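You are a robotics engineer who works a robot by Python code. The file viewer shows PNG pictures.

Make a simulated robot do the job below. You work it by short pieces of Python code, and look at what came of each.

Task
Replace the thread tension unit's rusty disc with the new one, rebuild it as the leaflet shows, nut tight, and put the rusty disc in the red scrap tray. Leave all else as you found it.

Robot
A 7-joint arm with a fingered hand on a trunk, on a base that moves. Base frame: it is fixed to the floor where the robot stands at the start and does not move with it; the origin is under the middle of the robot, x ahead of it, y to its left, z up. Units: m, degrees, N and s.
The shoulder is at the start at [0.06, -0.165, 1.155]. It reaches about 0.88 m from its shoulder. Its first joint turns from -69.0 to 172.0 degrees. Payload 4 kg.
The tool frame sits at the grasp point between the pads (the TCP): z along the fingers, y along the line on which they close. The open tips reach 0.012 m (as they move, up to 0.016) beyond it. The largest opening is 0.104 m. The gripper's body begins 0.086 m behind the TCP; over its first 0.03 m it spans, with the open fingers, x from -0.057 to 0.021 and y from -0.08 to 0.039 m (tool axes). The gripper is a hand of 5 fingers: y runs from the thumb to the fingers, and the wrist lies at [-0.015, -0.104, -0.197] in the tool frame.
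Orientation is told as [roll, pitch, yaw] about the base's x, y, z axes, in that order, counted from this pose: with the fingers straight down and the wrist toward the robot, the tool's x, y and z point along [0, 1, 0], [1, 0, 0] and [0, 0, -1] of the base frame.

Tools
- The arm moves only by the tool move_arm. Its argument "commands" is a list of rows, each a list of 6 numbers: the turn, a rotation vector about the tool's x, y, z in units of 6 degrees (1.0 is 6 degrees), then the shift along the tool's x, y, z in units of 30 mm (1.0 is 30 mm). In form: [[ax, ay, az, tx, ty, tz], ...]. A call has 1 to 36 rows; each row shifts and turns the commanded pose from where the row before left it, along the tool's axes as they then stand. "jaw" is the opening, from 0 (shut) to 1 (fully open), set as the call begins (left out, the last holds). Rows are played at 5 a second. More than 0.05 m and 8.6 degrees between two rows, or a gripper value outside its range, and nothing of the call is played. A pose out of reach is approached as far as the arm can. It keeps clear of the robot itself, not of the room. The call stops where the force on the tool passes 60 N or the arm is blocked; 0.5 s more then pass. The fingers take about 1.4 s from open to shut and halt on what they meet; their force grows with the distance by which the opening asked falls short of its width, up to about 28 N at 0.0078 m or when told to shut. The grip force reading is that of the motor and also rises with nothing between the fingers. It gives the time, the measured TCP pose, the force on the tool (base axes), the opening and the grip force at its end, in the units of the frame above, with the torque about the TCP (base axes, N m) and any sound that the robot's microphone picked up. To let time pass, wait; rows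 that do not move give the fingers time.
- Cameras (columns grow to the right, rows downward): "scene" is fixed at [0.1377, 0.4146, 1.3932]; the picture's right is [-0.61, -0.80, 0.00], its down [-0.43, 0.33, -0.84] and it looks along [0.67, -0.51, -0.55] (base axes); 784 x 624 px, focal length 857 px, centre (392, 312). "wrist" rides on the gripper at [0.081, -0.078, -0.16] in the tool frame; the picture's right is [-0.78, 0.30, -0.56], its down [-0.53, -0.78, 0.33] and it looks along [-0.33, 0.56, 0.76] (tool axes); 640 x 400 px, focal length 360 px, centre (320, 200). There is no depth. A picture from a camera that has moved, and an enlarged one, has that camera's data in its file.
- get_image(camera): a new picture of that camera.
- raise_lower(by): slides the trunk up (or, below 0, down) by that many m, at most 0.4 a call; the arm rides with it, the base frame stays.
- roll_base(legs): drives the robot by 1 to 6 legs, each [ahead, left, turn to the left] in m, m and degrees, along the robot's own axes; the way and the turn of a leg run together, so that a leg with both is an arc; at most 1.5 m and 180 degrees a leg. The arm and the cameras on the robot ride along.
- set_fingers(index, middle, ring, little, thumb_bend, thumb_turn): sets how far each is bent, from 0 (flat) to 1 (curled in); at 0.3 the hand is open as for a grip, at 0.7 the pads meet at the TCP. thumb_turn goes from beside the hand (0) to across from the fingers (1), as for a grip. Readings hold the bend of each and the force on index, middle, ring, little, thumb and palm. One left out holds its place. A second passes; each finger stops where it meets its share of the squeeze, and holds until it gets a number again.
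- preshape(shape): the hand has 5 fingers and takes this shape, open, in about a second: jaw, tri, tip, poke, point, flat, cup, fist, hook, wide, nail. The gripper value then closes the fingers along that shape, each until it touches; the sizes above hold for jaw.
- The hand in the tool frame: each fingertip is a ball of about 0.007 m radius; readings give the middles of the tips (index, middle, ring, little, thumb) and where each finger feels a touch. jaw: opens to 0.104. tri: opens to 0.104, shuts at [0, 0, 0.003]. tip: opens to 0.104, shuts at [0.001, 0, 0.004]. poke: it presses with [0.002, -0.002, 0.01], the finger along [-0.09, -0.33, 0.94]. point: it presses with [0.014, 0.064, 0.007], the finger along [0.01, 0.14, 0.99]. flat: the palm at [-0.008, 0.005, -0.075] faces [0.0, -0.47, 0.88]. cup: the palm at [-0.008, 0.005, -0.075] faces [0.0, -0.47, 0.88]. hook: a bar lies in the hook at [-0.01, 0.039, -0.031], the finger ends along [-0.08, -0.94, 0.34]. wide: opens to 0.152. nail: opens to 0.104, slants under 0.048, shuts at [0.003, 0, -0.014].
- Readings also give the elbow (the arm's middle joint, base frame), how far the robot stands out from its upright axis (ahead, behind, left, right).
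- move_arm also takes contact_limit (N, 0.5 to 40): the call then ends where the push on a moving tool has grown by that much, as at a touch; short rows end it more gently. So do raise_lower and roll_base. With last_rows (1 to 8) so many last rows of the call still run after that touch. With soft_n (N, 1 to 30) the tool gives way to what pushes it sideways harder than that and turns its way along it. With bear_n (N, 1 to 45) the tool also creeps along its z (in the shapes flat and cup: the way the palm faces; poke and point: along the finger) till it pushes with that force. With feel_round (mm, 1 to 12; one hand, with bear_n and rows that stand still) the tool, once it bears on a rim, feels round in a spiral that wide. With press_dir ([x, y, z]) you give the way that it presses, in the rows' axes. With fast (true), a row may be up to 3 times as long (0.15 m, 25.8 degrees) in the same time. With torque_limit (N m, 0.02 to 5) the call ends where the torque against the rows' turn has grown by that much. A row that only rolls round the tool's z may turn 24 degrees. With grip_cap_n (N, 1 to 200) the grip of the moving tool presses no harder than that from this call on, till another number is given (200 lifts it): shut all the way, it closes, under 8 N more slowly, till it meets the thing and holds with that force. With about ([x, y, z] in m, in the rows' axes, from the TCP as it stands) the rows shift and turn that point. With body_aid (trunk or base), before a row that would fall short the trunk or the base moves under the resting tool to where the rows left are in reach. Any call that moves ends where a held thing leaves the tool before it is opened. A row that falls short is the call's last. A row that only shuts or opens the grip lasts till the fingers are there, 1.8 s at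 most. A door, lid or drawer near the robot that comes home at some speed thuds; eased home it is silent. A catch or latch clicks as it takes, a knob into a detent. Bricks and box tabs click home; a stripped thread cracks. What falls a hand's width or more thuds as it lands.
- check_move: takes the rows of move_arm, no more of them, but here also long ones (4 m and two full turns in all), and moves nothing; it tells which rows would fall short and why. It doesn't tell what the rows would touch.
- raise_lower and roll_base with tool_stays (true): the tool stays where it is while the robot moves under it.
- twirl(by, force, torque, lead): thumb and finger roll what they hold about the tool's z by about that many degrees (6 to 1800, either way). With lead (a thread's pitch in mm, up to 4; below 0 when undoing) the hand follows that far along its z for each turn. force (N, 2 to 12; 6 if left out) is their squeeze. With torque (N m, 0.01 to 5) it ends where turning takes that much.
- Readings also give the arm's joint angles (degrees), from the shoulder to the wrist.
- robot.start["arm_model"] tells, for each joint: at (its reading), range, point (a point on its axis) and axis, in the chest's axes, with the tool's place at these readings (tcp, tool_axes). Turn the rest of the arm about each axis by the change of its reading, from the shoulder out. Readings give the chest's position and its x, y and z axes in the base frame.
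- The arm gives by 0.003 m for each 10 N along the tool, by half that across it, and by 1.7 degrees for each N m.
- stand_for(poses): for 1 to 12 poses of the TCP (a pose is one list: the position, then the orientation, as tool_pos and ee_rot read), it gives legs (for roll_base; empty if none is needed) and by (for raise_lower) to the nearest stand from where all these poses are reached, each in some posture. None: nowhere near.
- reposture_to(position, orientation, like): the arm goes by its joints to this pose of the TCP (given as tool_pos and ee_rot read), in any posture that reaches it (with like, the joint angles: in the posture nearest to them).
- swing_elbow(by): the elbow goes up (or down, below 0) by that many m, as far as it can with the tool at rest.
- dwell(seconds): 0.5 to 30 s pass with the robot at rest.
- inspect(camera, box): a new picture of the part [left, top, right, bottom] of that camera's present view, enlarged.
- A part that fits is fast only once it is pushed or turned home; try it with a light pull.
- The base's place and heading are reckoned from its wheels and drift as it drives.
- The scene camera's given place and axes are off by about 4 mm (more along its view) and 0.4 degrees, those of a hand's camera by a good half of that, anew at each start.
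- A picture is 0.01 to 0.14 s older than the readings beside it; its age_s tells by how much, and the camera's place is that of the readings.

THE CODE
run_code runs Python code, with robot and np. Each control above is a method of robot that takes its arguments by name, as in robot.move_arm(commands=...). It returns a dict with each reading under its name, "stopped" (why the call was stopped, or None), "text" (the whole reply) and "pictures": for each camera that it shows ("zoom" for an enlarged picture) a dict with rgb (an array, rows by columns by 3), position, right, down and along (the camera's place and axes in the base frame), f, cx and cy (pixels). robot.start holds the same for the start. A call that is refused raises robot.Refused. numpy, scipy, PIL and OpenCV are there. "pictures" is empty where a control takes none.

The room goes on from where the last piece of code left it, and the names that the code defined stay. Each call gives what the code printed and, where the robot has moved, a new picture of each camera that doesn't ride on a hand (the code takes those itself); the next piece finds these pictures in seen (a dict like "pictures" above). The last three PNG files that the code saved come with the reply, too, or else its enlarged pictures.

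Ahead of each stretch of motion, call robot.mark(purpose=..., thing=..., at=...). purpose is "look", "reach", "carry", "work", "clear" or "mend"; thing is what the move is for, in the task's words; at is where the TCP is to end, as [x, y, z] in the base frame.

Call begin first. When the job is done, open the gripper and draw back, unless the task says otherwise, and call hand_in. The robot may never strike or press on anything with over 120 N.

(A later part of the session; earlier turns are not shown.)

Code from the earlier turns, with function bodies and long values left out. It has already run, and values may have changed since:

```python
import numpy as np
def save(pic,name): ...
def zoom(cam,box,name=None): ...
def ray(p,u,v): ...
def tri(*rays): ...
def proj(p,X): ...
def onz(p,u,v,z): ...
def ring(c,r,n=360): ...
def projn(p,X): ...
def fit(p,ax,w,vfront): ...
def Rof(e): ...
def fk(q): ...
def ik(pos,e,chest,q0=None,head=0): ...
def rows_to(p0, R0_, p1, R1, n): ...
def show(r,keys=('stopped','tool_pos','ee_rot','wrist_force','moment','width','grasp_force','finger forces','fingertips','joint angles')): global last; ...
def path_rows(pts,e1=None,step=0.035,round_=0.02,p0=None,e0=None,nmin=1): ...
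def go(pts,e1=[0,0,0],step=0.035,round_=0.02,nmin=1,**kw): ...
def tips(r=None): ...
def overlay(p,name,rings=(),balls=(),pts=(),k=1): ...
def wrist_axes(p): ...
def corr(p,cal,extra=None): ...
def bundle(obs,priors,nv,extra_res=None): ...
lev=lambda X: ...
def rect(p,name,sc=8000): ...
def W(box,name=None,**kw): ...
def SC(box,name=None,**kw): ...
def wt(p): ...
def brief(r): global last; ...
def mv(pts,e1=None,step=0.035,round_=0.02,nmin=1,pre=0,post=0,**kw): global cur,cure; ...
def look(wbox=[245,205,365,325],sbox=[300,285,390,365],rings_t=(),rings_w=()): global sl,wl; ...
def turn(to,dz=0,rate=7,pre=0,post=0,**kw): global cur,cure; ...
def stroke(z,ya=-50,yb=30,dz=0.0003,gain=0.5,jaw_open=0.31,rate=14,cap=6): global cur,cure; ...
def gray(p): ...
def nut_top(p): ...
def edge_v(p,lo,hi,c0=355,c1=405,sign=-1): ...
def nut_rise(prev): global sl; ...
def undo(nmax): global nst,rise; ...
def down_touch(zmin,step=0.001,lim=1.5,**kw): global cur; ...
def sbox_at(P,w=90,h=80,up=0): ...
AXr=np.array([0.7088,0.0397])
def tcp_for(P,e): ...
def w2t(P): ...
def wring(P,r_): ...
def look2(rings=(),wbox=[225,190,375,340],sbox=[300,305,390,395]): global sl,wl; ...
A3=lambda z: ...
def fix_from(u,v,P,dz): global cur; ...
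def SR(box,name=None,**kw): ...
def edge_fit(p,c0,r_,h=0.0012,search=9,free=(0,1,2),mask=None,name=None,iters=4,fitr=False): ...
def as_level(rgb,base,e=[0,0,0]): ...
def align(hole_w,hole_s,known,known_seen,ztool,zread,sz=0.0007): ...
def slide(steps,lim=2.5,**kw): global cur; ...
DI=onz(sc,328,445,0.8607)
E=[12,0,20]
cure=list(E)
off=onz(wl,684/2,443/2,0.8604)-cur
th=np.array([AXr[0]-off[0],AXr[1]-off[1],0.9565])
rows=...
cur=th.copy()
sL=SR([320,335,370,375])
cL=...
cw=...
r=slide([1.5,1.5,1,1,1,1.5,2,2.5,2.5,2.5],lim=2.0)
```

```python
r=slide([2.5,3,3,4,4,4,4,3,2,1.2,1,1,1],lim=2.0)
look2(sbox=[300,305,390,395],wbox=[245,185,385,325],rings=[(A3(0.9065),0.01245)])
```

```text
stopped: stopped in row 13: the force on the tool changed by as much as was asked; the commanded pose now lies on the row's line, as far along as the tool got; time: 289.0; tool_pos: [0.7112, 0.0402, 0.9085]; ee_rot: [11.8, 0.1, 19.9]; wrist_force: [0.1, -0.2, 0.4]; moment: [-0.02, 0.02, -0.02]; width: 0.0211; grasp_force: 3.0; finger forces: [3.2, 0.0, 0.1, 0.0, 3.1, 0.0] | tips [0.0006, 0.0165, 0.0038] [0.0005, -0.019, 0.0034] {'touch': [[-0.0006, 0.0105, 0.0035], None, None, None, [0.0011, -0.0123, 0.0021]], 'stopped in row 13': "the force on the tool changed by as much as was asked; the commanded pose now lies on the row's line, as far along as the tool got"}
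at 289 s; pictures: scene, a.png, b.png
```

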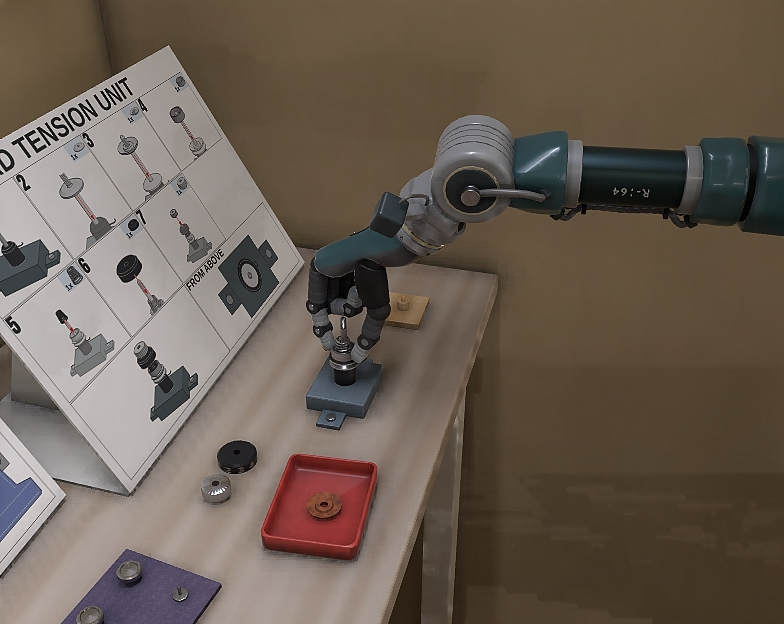

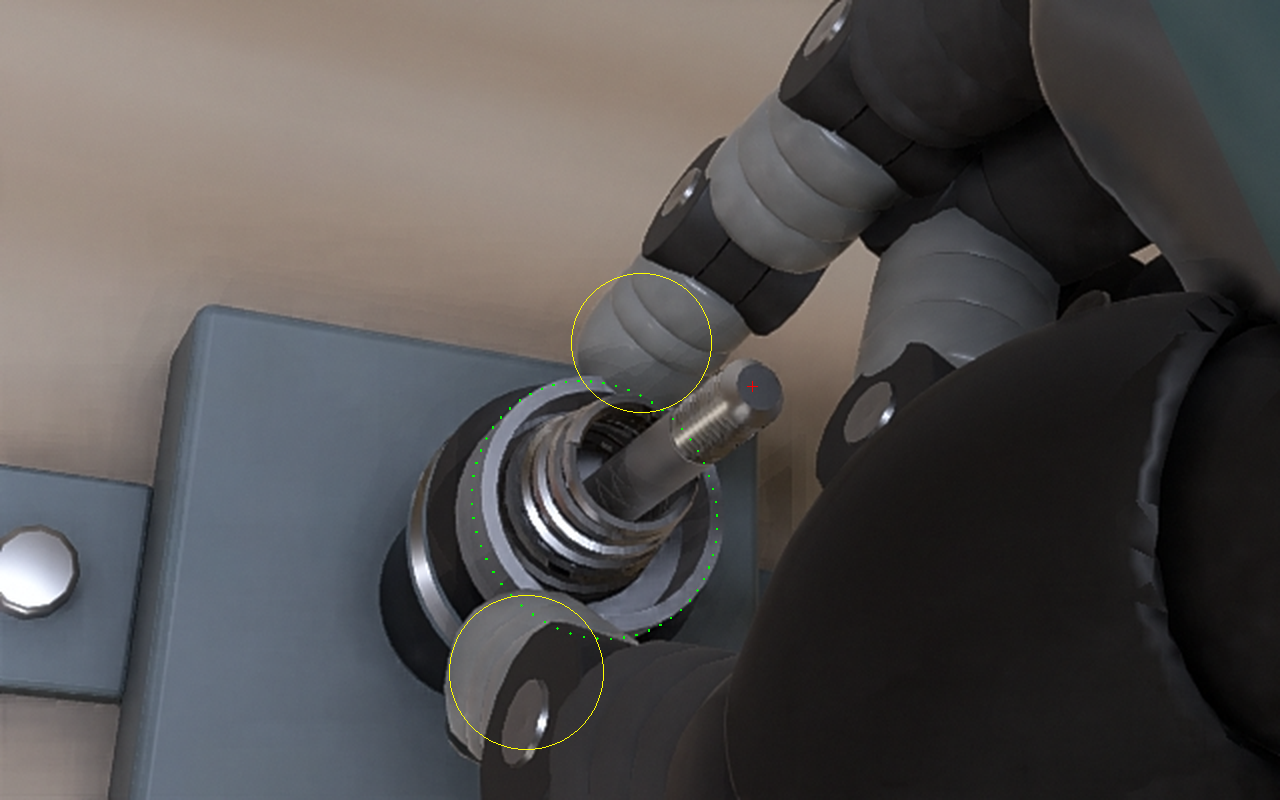

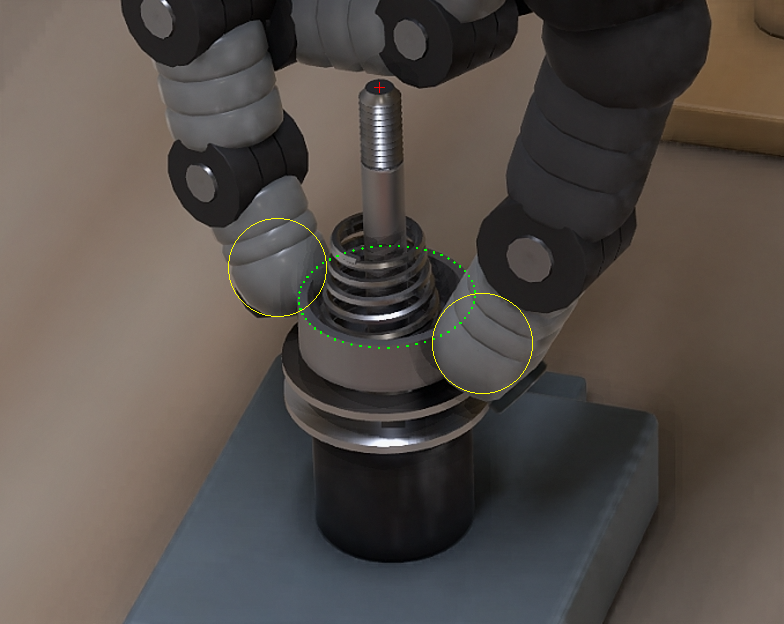

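```python
cur=np.array([0.7107,0.0400,0.9082])
robot.mark(purpose='clear',thing='spring cup',at=[0.7107,0.04,0.96])
r=mv([[0.7105,0.0398,0.945]],pre=2,jaw=0.38,step=0.015)
ED=[0,-2,20]; tdl=tcp_for([DI[0],DI[1],0.858],ED)+Rof(ED)@np.array([0,0.0006,0])
robot.mark(purpose='reach',thing='dial',at=[float(v) for v in tdl])
rows=path_rows([[0.7105,0.0398,0.975],[tdl[0],tdl[1],0.955],[tdl[0],tdl[1],0.885]],ED,0.035,0.03,p0=cur,e0=cure)+path_rows([[tdl[0],tdl[1],0.8655]],ED,0.008,p0=[tdl[0],tdl[1],0.885],e0=ED)
r=robot.move_arm(commands=rows,jaw=0.44); brief(r); cur=np.array([tdl[0],tdl[1],0.8655]); cure=list(ED)
look2(sbox=sbox_at(cur),rings=[(DI,0.0162)])
```

```text
time: 291.7; tool_pos: [0.7105, 0.0397, 0.9468]; ee_rot: [11.8, 0.0, 19.9]; wrist_force: [0.0, 1.2, 0.0]; moment: [-0.02, 0.03, -0.02]; width: 0.0383; grasp_force: 0.1; finger forces: [0.0, 0.1, 0.0, 0.0, 0.0, 0.0] | tips [0.0, 0.0255, 0.0037] [-0.0009, -0.0279, 0.0027] {}
   meas-cmd mm [ 0.  -0.1  1.8]
time: 294.8; tool_pos: [0.6867, 0.1766, 0.8658]; ee_rot: [0.1, -1.9, 20.3]; wrist_force: [0.2, 0.7, 0.2]; moment: [-0.01, 0.0, -0.01]; width: 0.0445; grasp_force: 0.0; finger forces: [0.0, 0.0, 0.0, 0.1, 0.0, 0.0] | tips [0.0001, 0.0298, 0.0048] [-0.0008, -0.0306, 0.0018] {}
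at 295 s; pictures: scene, a.png, b.png
```

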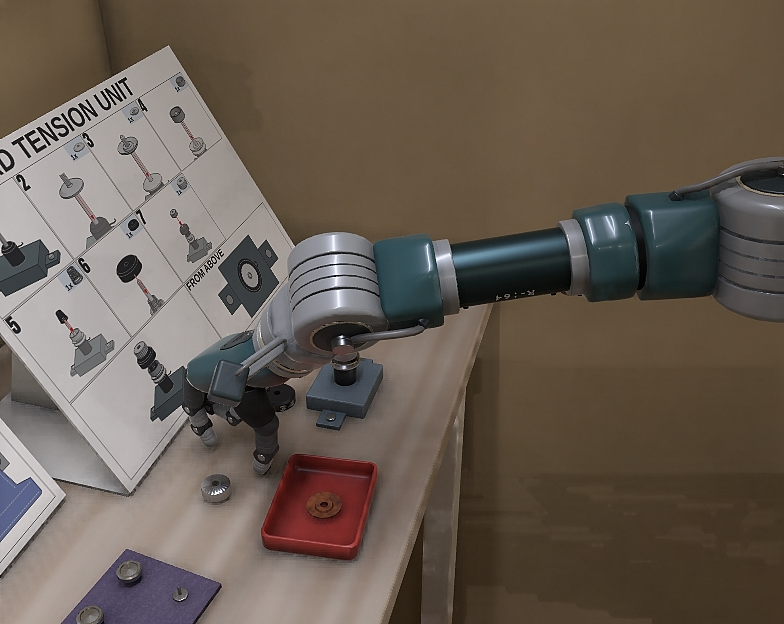

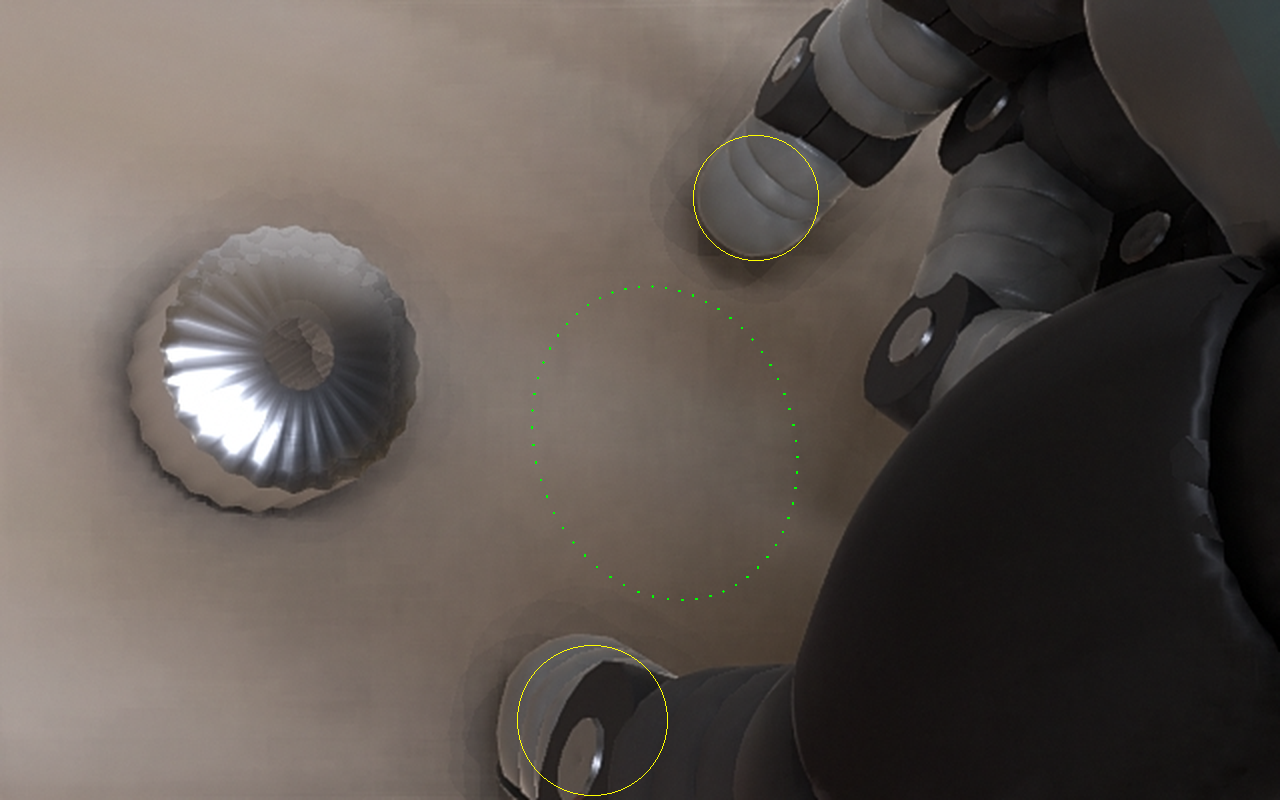

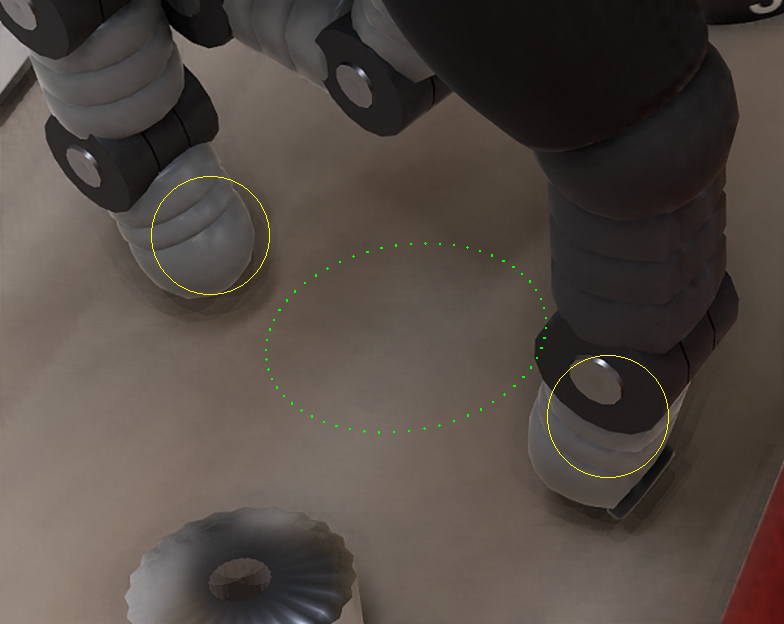

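```python
print(r['text'])
sd=SR([245,360,335,432],'a.png')
wf=robot.get_image(camera='wrist')['pictures']['wrist']; save(wf,'b.png')
SR([305,315,385,395],'c.png');
```

```text
time: 294.8
tool_pos: [0.6867, 0.1766, 0.8658]
ee_rot: [0.1, -1.9, 20.3]
wrist_force: [0.2, 0.7, 0.2]
moment: [-0.01, 0.0, -0.01]
width: 0.0445
grasp_force: 0.0
shape: tip
bend: [0.52, 0.93, 0.95, 0.96, 0.53, 1.0]
finger forces: [0.0, 0.0, 0.0, 0.1, 0.0, 0.0]
fingertips: [[0.0001, 0.0298, 0.0048], [-0.0075, -0.0028, -0.0476], [-0.0252, -0.0063, -0.0549], [-0.0364, -0.0077, -0.0613], [-0.0008, -0.0306, 0.0018]]
joint angles: [82.5, -2.5, -94.5, 54.1, -122.1, 52.8, -131.6]
elbow: [0.3974, -0.1303, 1.1051]
joints allow a turn about the tool's z of: [50.0, -20.0]
trunk travel left (down, up): [-0.647, 0.263]
robot x, y, heading: [0.0023, -0.0053, -0.0]
stands out: [0.736, 0.24, 0.24, 0.24]
chest position: [0.0051, -0.0007, 1.1527]
chest axes: [[1.0, 0.0, -0.0035], [0.0, 1.0, 0.0005], [0.0035, -0.0005, 1.0]]
at 295 s; pictures: a.png, b.png, c.png
```

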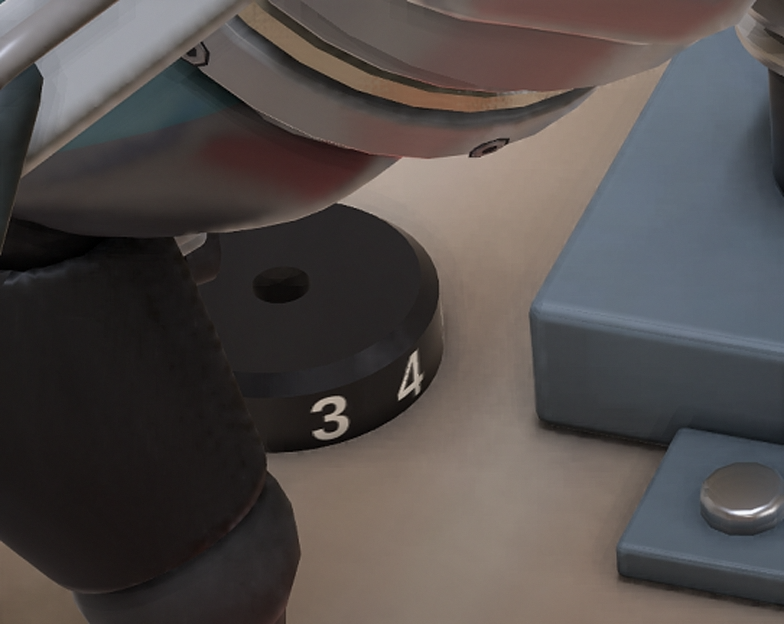

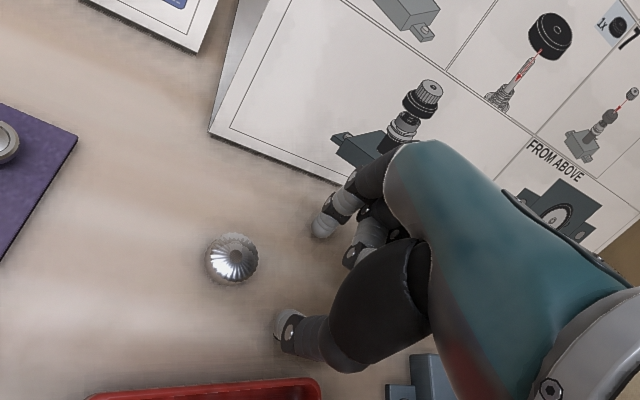

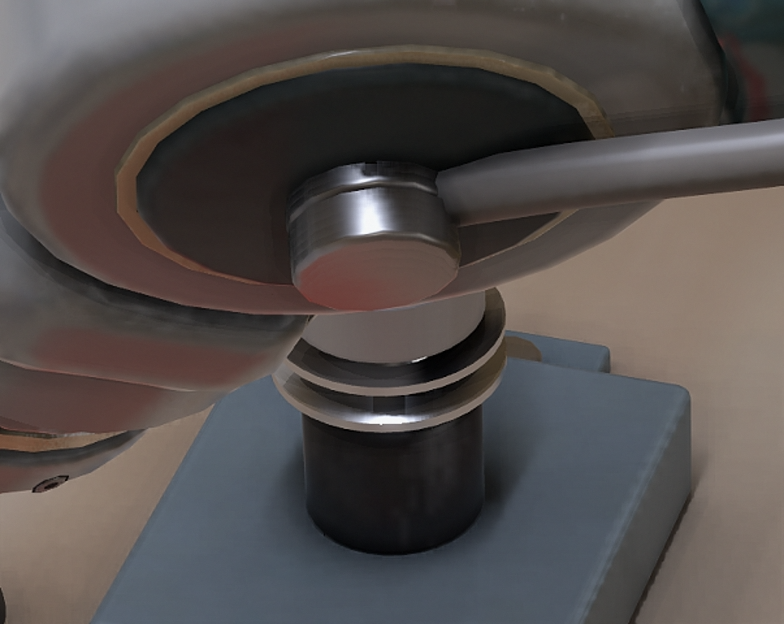

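```python
DI=onz(sd,281,284,0.8607); print('dial',DI)
overlay(sd,'a.png',rings=[(DI,0.0162),([DI[0],DI[1],0.8584],0.018),([DI[0],DI[1],0.850],0.018)])
pts={'block c':onz(sd,537,422,0.85),'ear out':onz(sd,618,546,0.854),'ear in':onz(sd,683,430,0.854),'stud':np.array(A3(0.9))}
for ya in (0,8,15,20):
    R=Rof([0,0,ya]); print(ya,{k:((R.T@(v-DI))[:2]*1000).round(0) for k,v in pts.items()})
```

```text
dial [0.7392 0.1014 0.8607]
0 {'block c': array([-17., -27.]), 'ear out': array([-10., -55.]), 'ear in': array([-27., -43.]), 'stud': array([-62., -30.])}
8 {'block c': array([-13., -30.]), 'ear out': array([ -2., -56.]), 'ear in': array([-20., -46.]), 'stud': array([-57., -39.])}
15 {'block c': array([ -9., -31.]), 'ear out': array([  5., -56.]), 'ear in': array([-15., -48.]), 'stud': array([-52., -45.])}
20 {'block c': array([ -6., -31.]), 'ear out': array([ 10., -55.]), 'ear in': array([-10., -49.]), 'stud': array([-48., -50.])}
at 295 s; pictures: a.png
```

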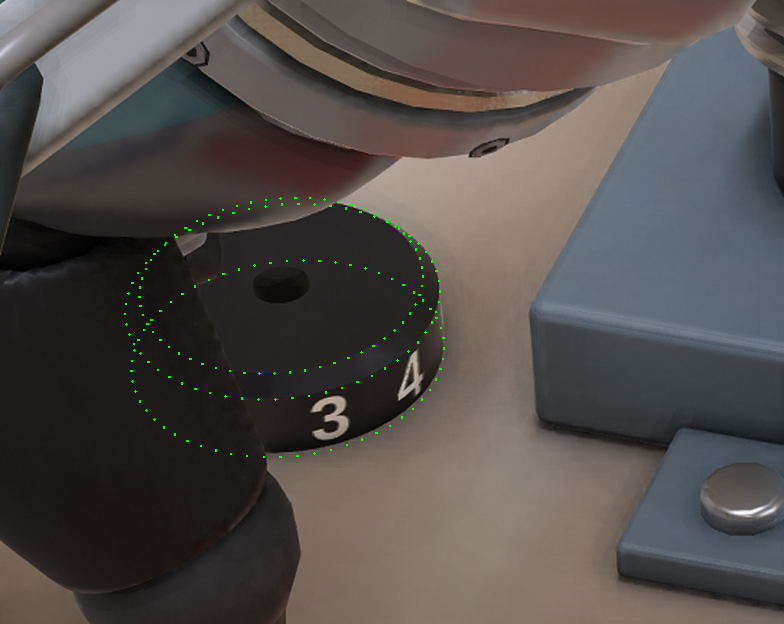

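```python
ED=[0,-2,0]; tdl=tcp_for([DI[0],DI[1],0.858],ED)+Rof(ED)@np.array([0,0.0006,0])
robot.mark(purpose='mend',thing='dial',at=[float(v) for v in tdl])
cur=np.array([0.6869,0.1763,0.8657])
rows=path_rows([[0.690,0.172,0.888],[tdl[0],tdl[1],0.888],[tdl[0],tdl[1],0.878]],ED,0.025,0.012,p0=cur,e0=cure)+path_rows([[tdl[0],tdl[1],0.874]],ED,0.004,p0=[tdl[0],tdl[1],0.878],e0=ED)
print(robot.check_move(commands=rows+rows_to([0,0,0.874],Rof(ED),[0,0,0.858],Rof(ED),1))['text'].split('\n')[0])
r=robot.move_arm(commands=rows); brief(r); cur=np.array([tdl[0],tdl[1],0.874]); cure=list(ED)
look2(sbox=sbox_at(cur,110,100),rings=[(DI,0.0162)])
```

```text
every row is in reach
time: 296.8; tool_pos: [0.7401, 0.1018, 0.8728]; ee_rot: [0.1, -2.1, -0.1]; wrist_force: [-0.4, 0.3, 0.7]; moment: [0.03, -0.02, 0.0]; width: 0.0445; grasp_force: 0.1; finger forces: [0.0, 0.1, 0.1, 0.0, 0.1, 0.0] | tips [0.0001, 0.0298, 0.0048] [-0.0008, -0.0306, 0.0018] {}
at 297 s; pictures: scene, a.png, b.png
```

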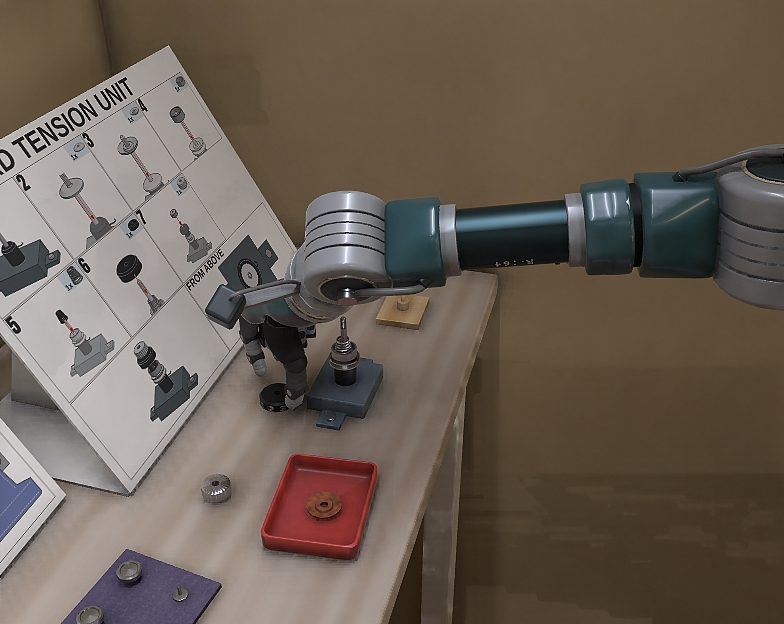

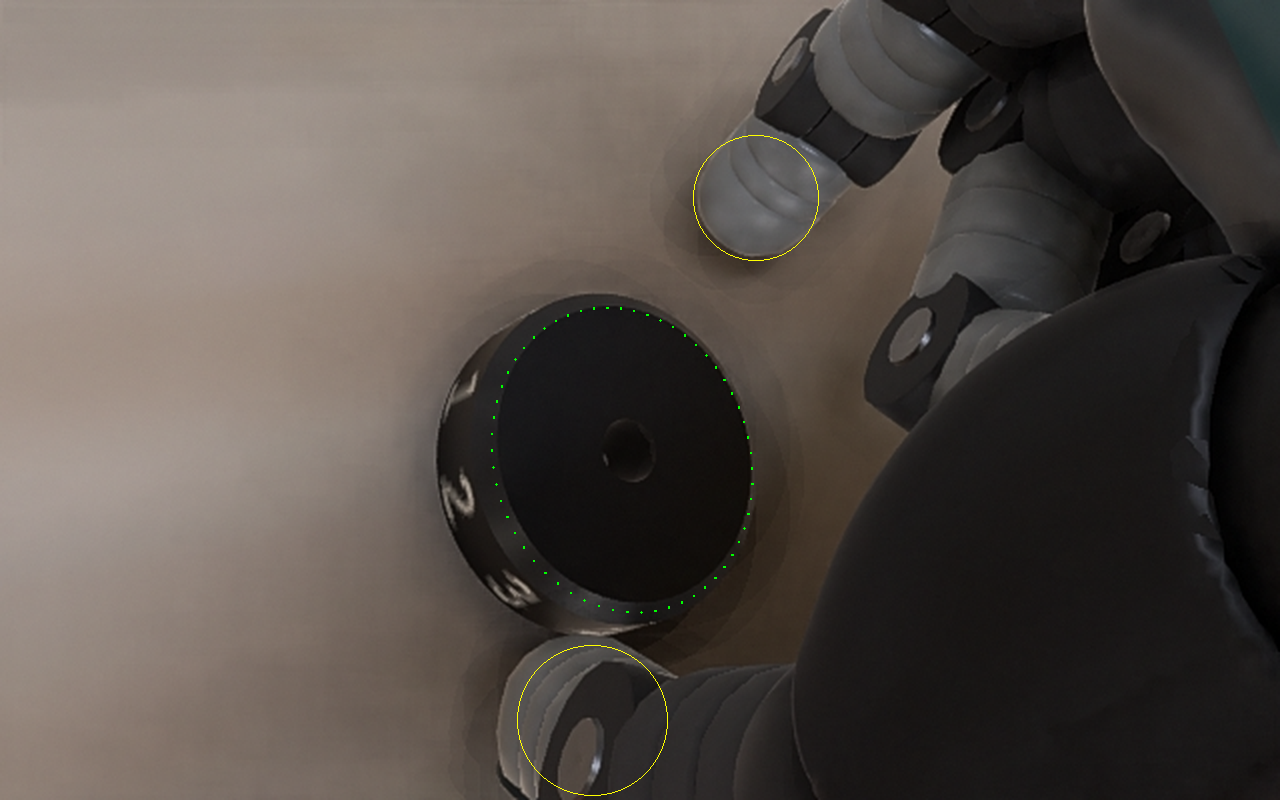

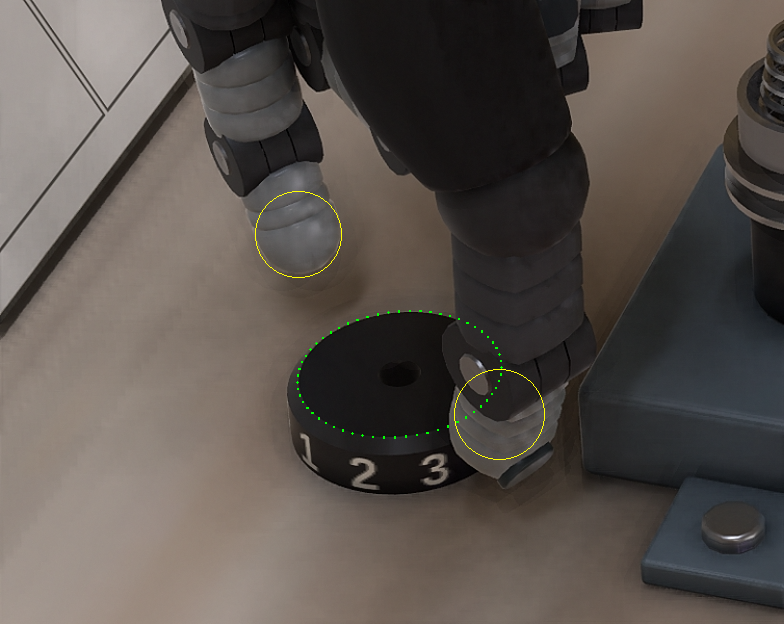

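```python
cur[2]=0.8732
r=slide([2,3,2.5,1.5,1,1,1,1,1,1],lim=2.0); print(r.get('touch'))
look2(sbox=sbox_at(cur,100,90),rings=[(DI,0.0162)])
```

```text
stopped: stopped in row 8: the force on the tool changed by as much as was asked; the commanded pose now lies on the row's line, as far along as the tool got; time: 299.0; tool_pos: [0.7398, 0.1013, 0.8628]; ee_rot: [0.1, -1.9, 0.1]; wrist_force: [-0.5, -0.3, -0.3]; moment: [-0.02, 0.03, -0.01]; width: 0.0448; grasp_force: 0.1; finger forces: [0.0, 0.0, 0.0, 0.1, 0.0, 0.0] | tips [0.0001, 0.0298, 0.0048] [-0.0008, -0.0306, 0.0018] {'stopped in row 8': "the force on the tool changed by as much as was asked; the commanded pose now lies on the row's line, as far along as the tool got"}
None
at 299 s; pictures: scene, a.png, b.png
```

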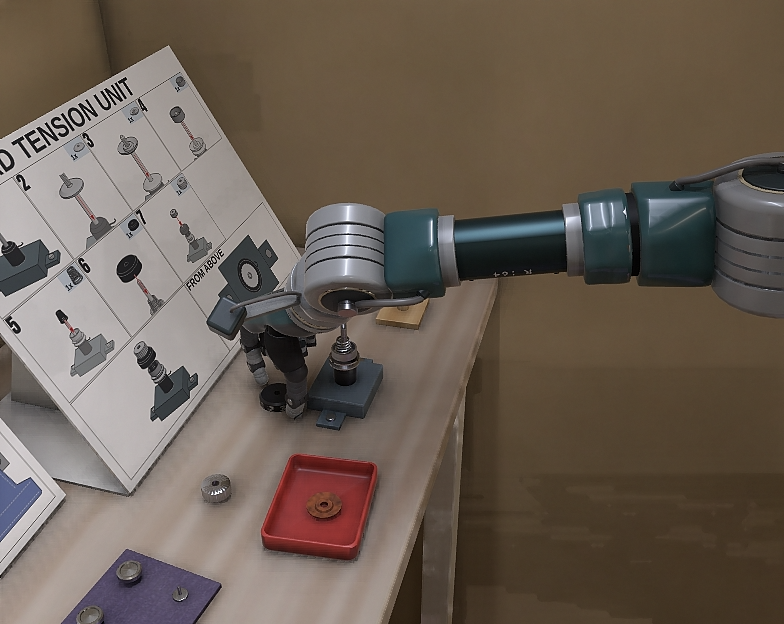

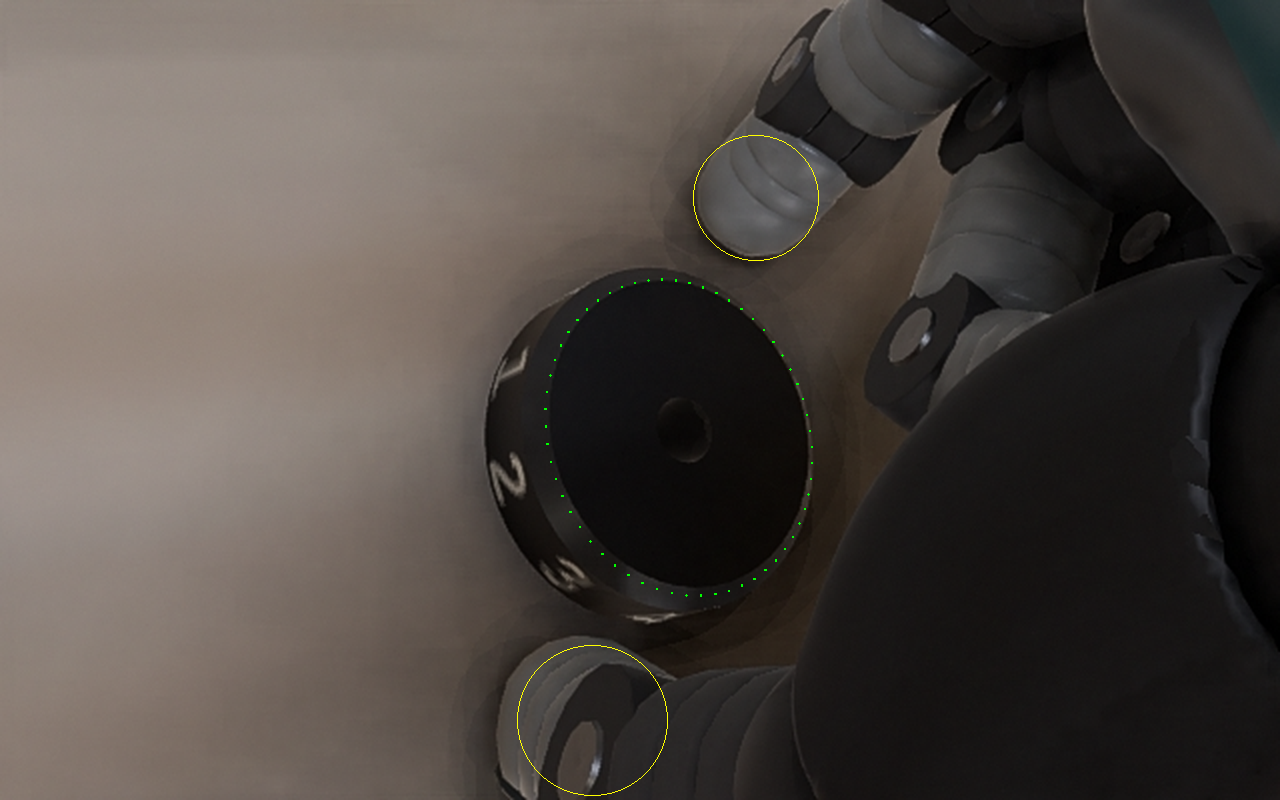

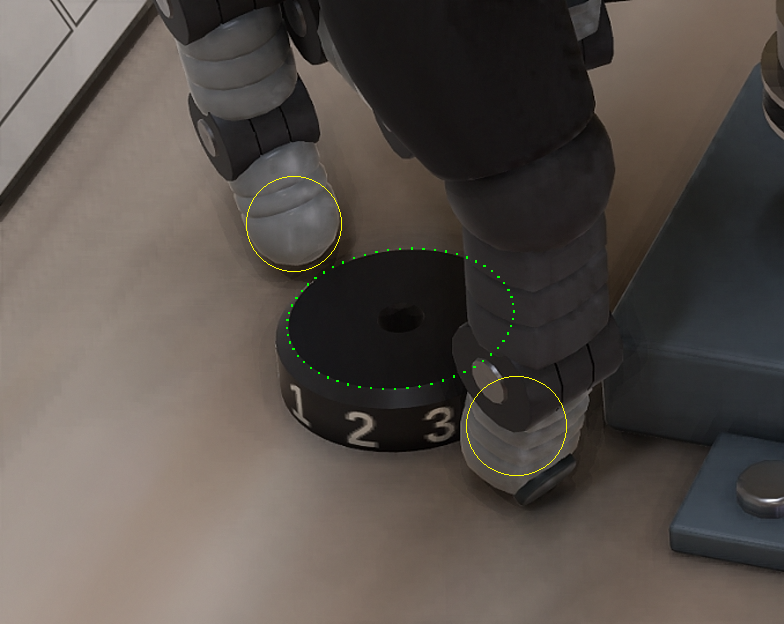

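```python
cur[2]=0.8622
r=mv([cur+[0.0002,0,-0.0009]],post=4,jaw=0.27,grip_cap_n=5)
print(r['text'].split('\n')[12:14])
robot.mark(purpose='carry',thing='dial',at=[0.709,0.04,0.928])
r=mv([cur+[0,0,0.012]],step=0.005)
look2(sbox=sbox_at(cur,100,90),rings=[(DI+[0,0,0.012],0.0162)])
```

```text
time: 300.7; tool_pos: [0.7412, 0.1015, 0.8623]; ee_rot: [0.1, -2.1, 0.0]; wrist_force: [-0.5, 0.4, 0.9]; mean force: [0.22, -0.37, 0.61]; moment: [0.0, 0.0, -0.02]; width: 0.0322; grasp_force: 5.2; finger forces: [4.0, 0.0, 0.0, 0.0, 4.2, 0.0] | tips [-0.0005, 0.0221, 0.0047] [-0.0003, -0.0234, 0.0034] {'touch': [[0.0009, 0.0168, 0.0063], None, None, None, [-0.0006, -0.0184, 0.0034]]}
   meas-cmd mm [1.3 0.1 1. ]
['touch: [[0.0009, 0.0168, 0.0063], -, -, -, [-0.0006, -0.0184, 0.0034]]', 'joint angles: [82.9, -2.3, -95.8, 44.5, -124.7, 56.9, -120.2]']
stopped: stopped in row 4: the held thing left the tool; the commanded pose is now the measured one; time: 302.2; tool_pos: [0.7397, 0.1001, 0.8726]; ee_rot: [0.1, -2.1, 0.0]; wrist_force: [-0.5, -0.7, -0.2]; moment: [0.01, -0.01, 0.02]; width: 0.0279; grasp_force: 0.1; finger forces: [0.0, 0.1, 0.0, 0.0, 0.1, 0.1] | tips [-0.0002, 0.0213, 0.0041] [-0.0005, -0.0226, 0.0033] {'stopped in row 4': 'the held thing left the tool; the commanded pose is now the measured one'}
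at 302 s; pictures: scene, a.png, b.png
```

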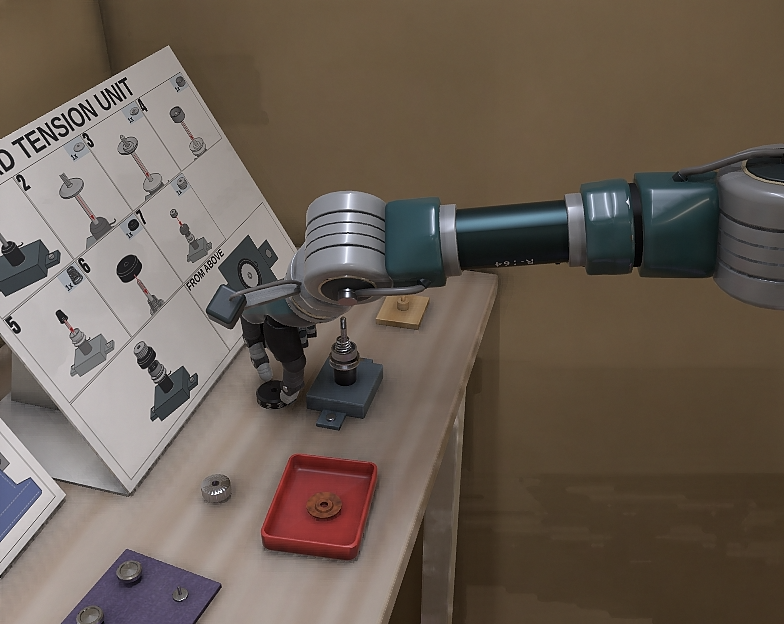

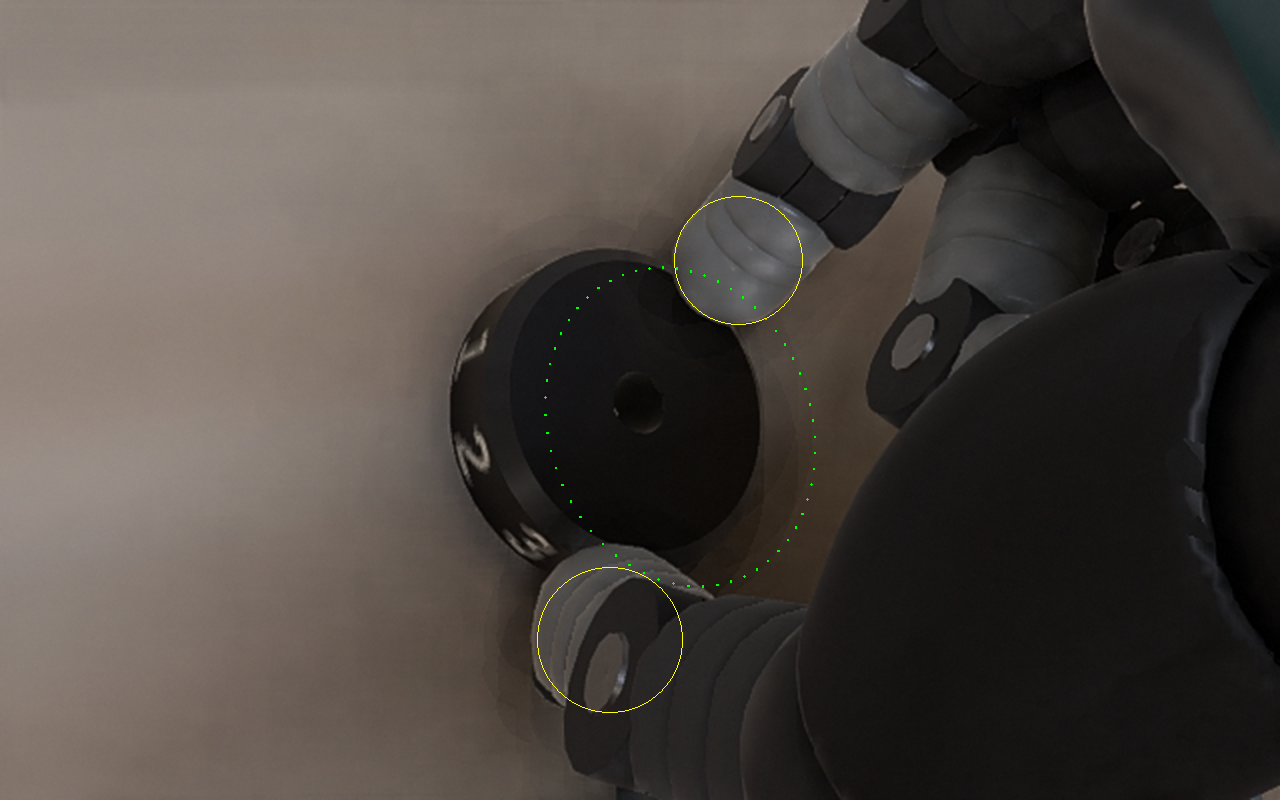

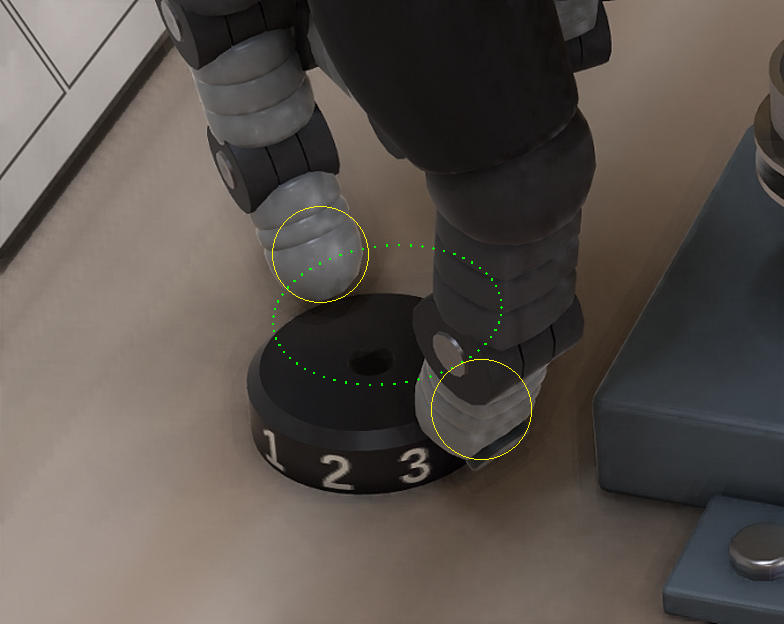

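```python
sd=SR([240,365,310,425]); DI=onz(sl,371,360,0.8602); print(DI)
overlay(sd,'c.png',rings=[(DI,0.016),([DI[0],DI[1],0.850],0.018)])
EN=[0,-1,-10]; tn=DI-Rof(EN)@np.array([0.002,-0.0005,0])
rows=rows_to(cur,Rof(cure),[tn[0],tn[1],0.86],Rof(EN),2)+rows_to([tn[0],tn[1],0.86],Rof(EN),[tn[0],tn[1],0.841],Rof(EN),2)
print(robot.check_move(commands=[[float(v) for v in r_] for r_ in rows])['text'].split('\n')[0])
R=Rof(EN); print({k:((R.T@(v-DI))[:2]*1000).round(0) for k,v in pts.items()})
```

```text
[0.7457 0.1013 0.8602]
every row is in reach
{'block c': array([-22., -31.]), 'ear out': array([-20., -59.]), 'ear in': array([-35., -44.]), 'stud': array([-67., -25.])}
at 302 s; pictures: scene, c.png
```

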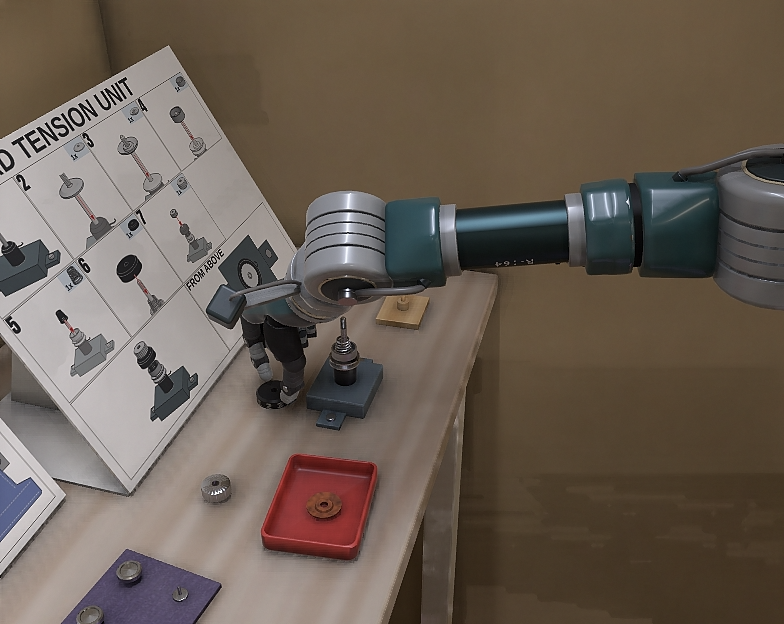

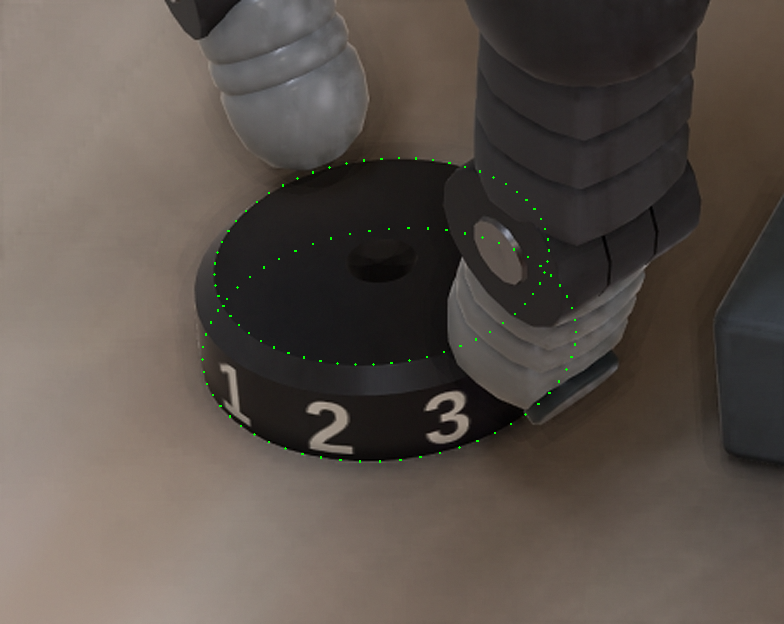

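```python
robot.mark(purpose='mend',thing='dial',at=[float(tn[0]),float(tn[1]),0.843])
r=robot.preshape(shape='nail'); brief(r)
cur=np.array([0.7398,0.1006,0.8728]); cure=[0,-2,0]
rows=[[0.]*6]+path_rows([[tn[0],tn[1],0.868],[tn[0],tn[1],0.856]],EN,0.006,0.005,p0=cur,e0=cure,nmin=6)
r=robot.move_arm(commands=rows,jaw=0.445,contact_limit=3); brief(r); cur=np.array([tn[0],tn[1],0.856]); cure=list(EN)
look2(sbox=[235,330,365,440],rings=[(DI,0.016)])
```

```text
time: 303.1; tool_pos: [0.7396, 0.1004, 0.8727]; ee_rot: [0.1, -2.1, 0.0]; wrist_force: [0.1, 0.4, 0.4]; moment: [0.01, 0.01, 0.0]; width: 0.0932; grasp_force: 0.1; finger forces: [0.0, 0.0, 0.0, 0.0, 0.0, 0.1] | tips [-0.0006, 0.0533, 0.004] [-0.0002, -0.0564, 0.0021] {}
time: 306.9; tool_pos: [0.7474, 0.0976, 0.8579]; ee_rot: [0.1, -1.2, -9.8]; wrist_force: [-0.6, -0.6, 0.0]; moment: [-0.02, -0.01, -0.01]; width: 0.0453; grasp_force: 0.0; finger forces: [0.0, 0.0, 0.1, 0.0, 0.0, 0.0] | tips [0.0006, 0.0304, -0.0132] [0.0006, -0.031, -0.0148] {}
at 307 s; pictures: scene, a.png, b.png
```

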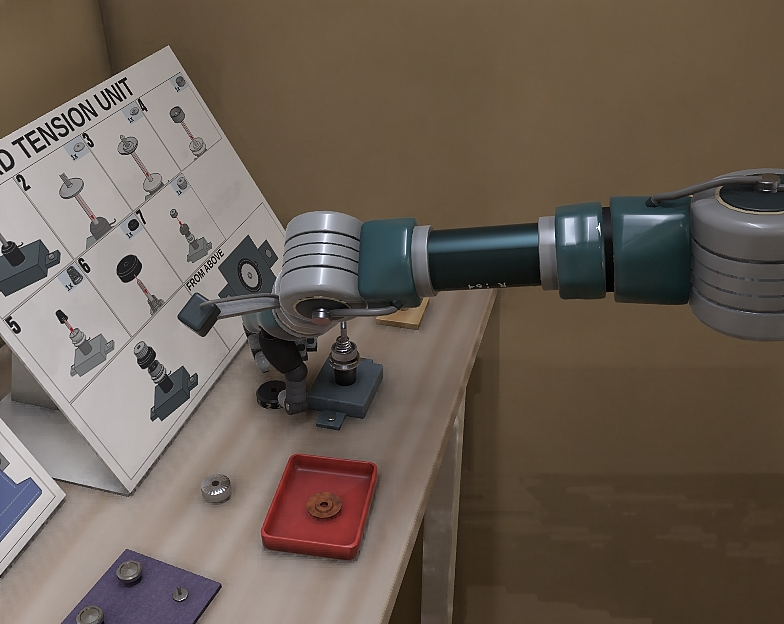

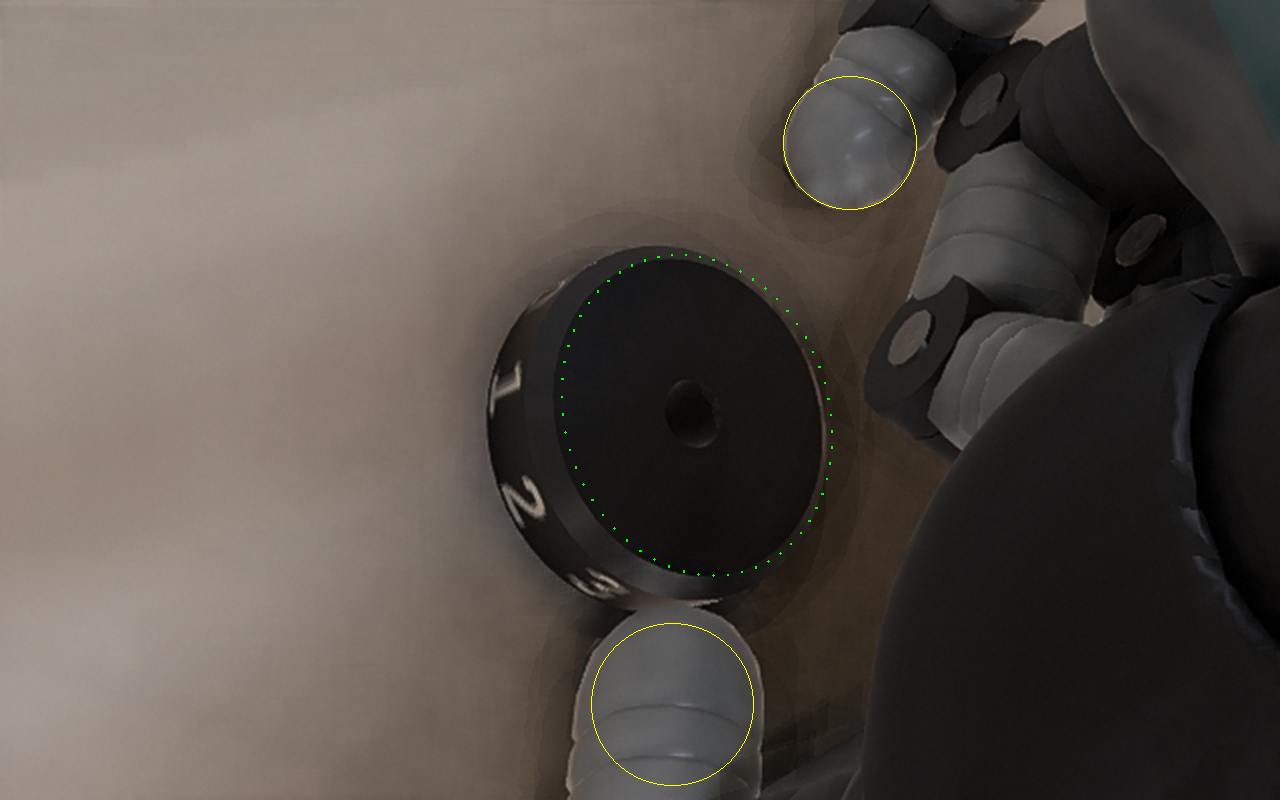

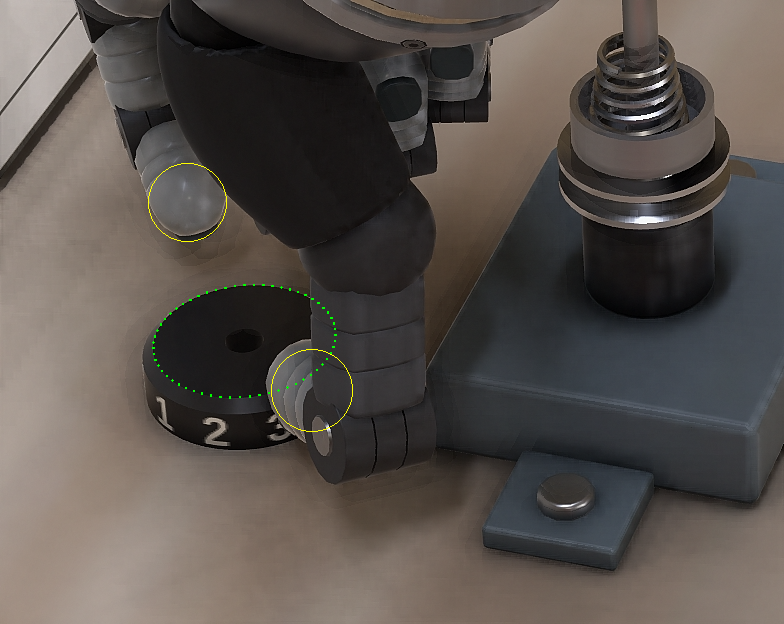

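```python
cur[2]=0.8568
r=mv([cur+[0,0.0004,-0.0105]],step=0.005)
r=robot.move_arm(commands=[[0.]*6]*6,bear_n=3); brief(r)
r=robot.move_arm(commands=[[0.]*6]*6,jaw=0.0,grip_cap_n=5,bear_n=3); brief(r)
cur[2]=r['tool_pos'][2]
look2(sbox=[235,345,335,435],rings=[(DI,0.016)])
```

```text
time: 307.9; tool_pos: [0.747, 0.0997, 0.8474]; ee_rot: [0.1, -1.2, -9.7]; wrist_force: [-0.5, 0.6, 0.9]; moment: [0.02, -0.02, 0.01]; width: 0.0453; grasp_force: 0.0; finger forces: [0.1, 0.0, 0.0, 0.0, 0.0, 0.0] | tips [0.0006, 0.0304, -0.0132] [0.0006, -0.031, -0.0148] {}
   meas-cmd mm [1.2 0.  1.1]
time: 309.2; tool_pos: [0.7474, 0.0993, 0.844]; ee_rot: [0.2, -1.1, -9.8]; wrist_force: [1.1, -0.4, 2.9]; mean force: [0.15, 0.33, 2.02]; moment: [0.01, 0.08, -0.01]; width: 0.0454; grasp_force: 0.1; finger forces: [0.0, 0.0, 0.0, 0.0, 3.7, 0.1] | tips [0.0006, 0.0304, -0.0132] [0.0006, -0.031, -0.0148] {'touch': [None, None, None, None, [-0.0037, -0.0252, -0.0073]]}
time: 311.1; tool_pos: [0.7468, 0.0996, 0.8432]; ee_rot: [0.2, -1.1, -9.7]; wrist_force: [-1.5, 0.6, 4.4]; mean force: [-0.55, 0.2, 2.83]; moment: [0.03, 0.11, 0.06]; width: 0.0299; grasp_force: 4.8; finger forces: [6.8, 0.1, 0.0, 0.0, 9.8, 0.0] | tips [0.0016, 0.0205, -0.0131] [0.0017, -0.0245, -0.0144] {'touch': [[0.0012, 0.0167, -0.0123], None, None, None, [0.0014, -0.0209, -0.0117]]}
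at 311 s; pictures: scene, a.png, b.png
```

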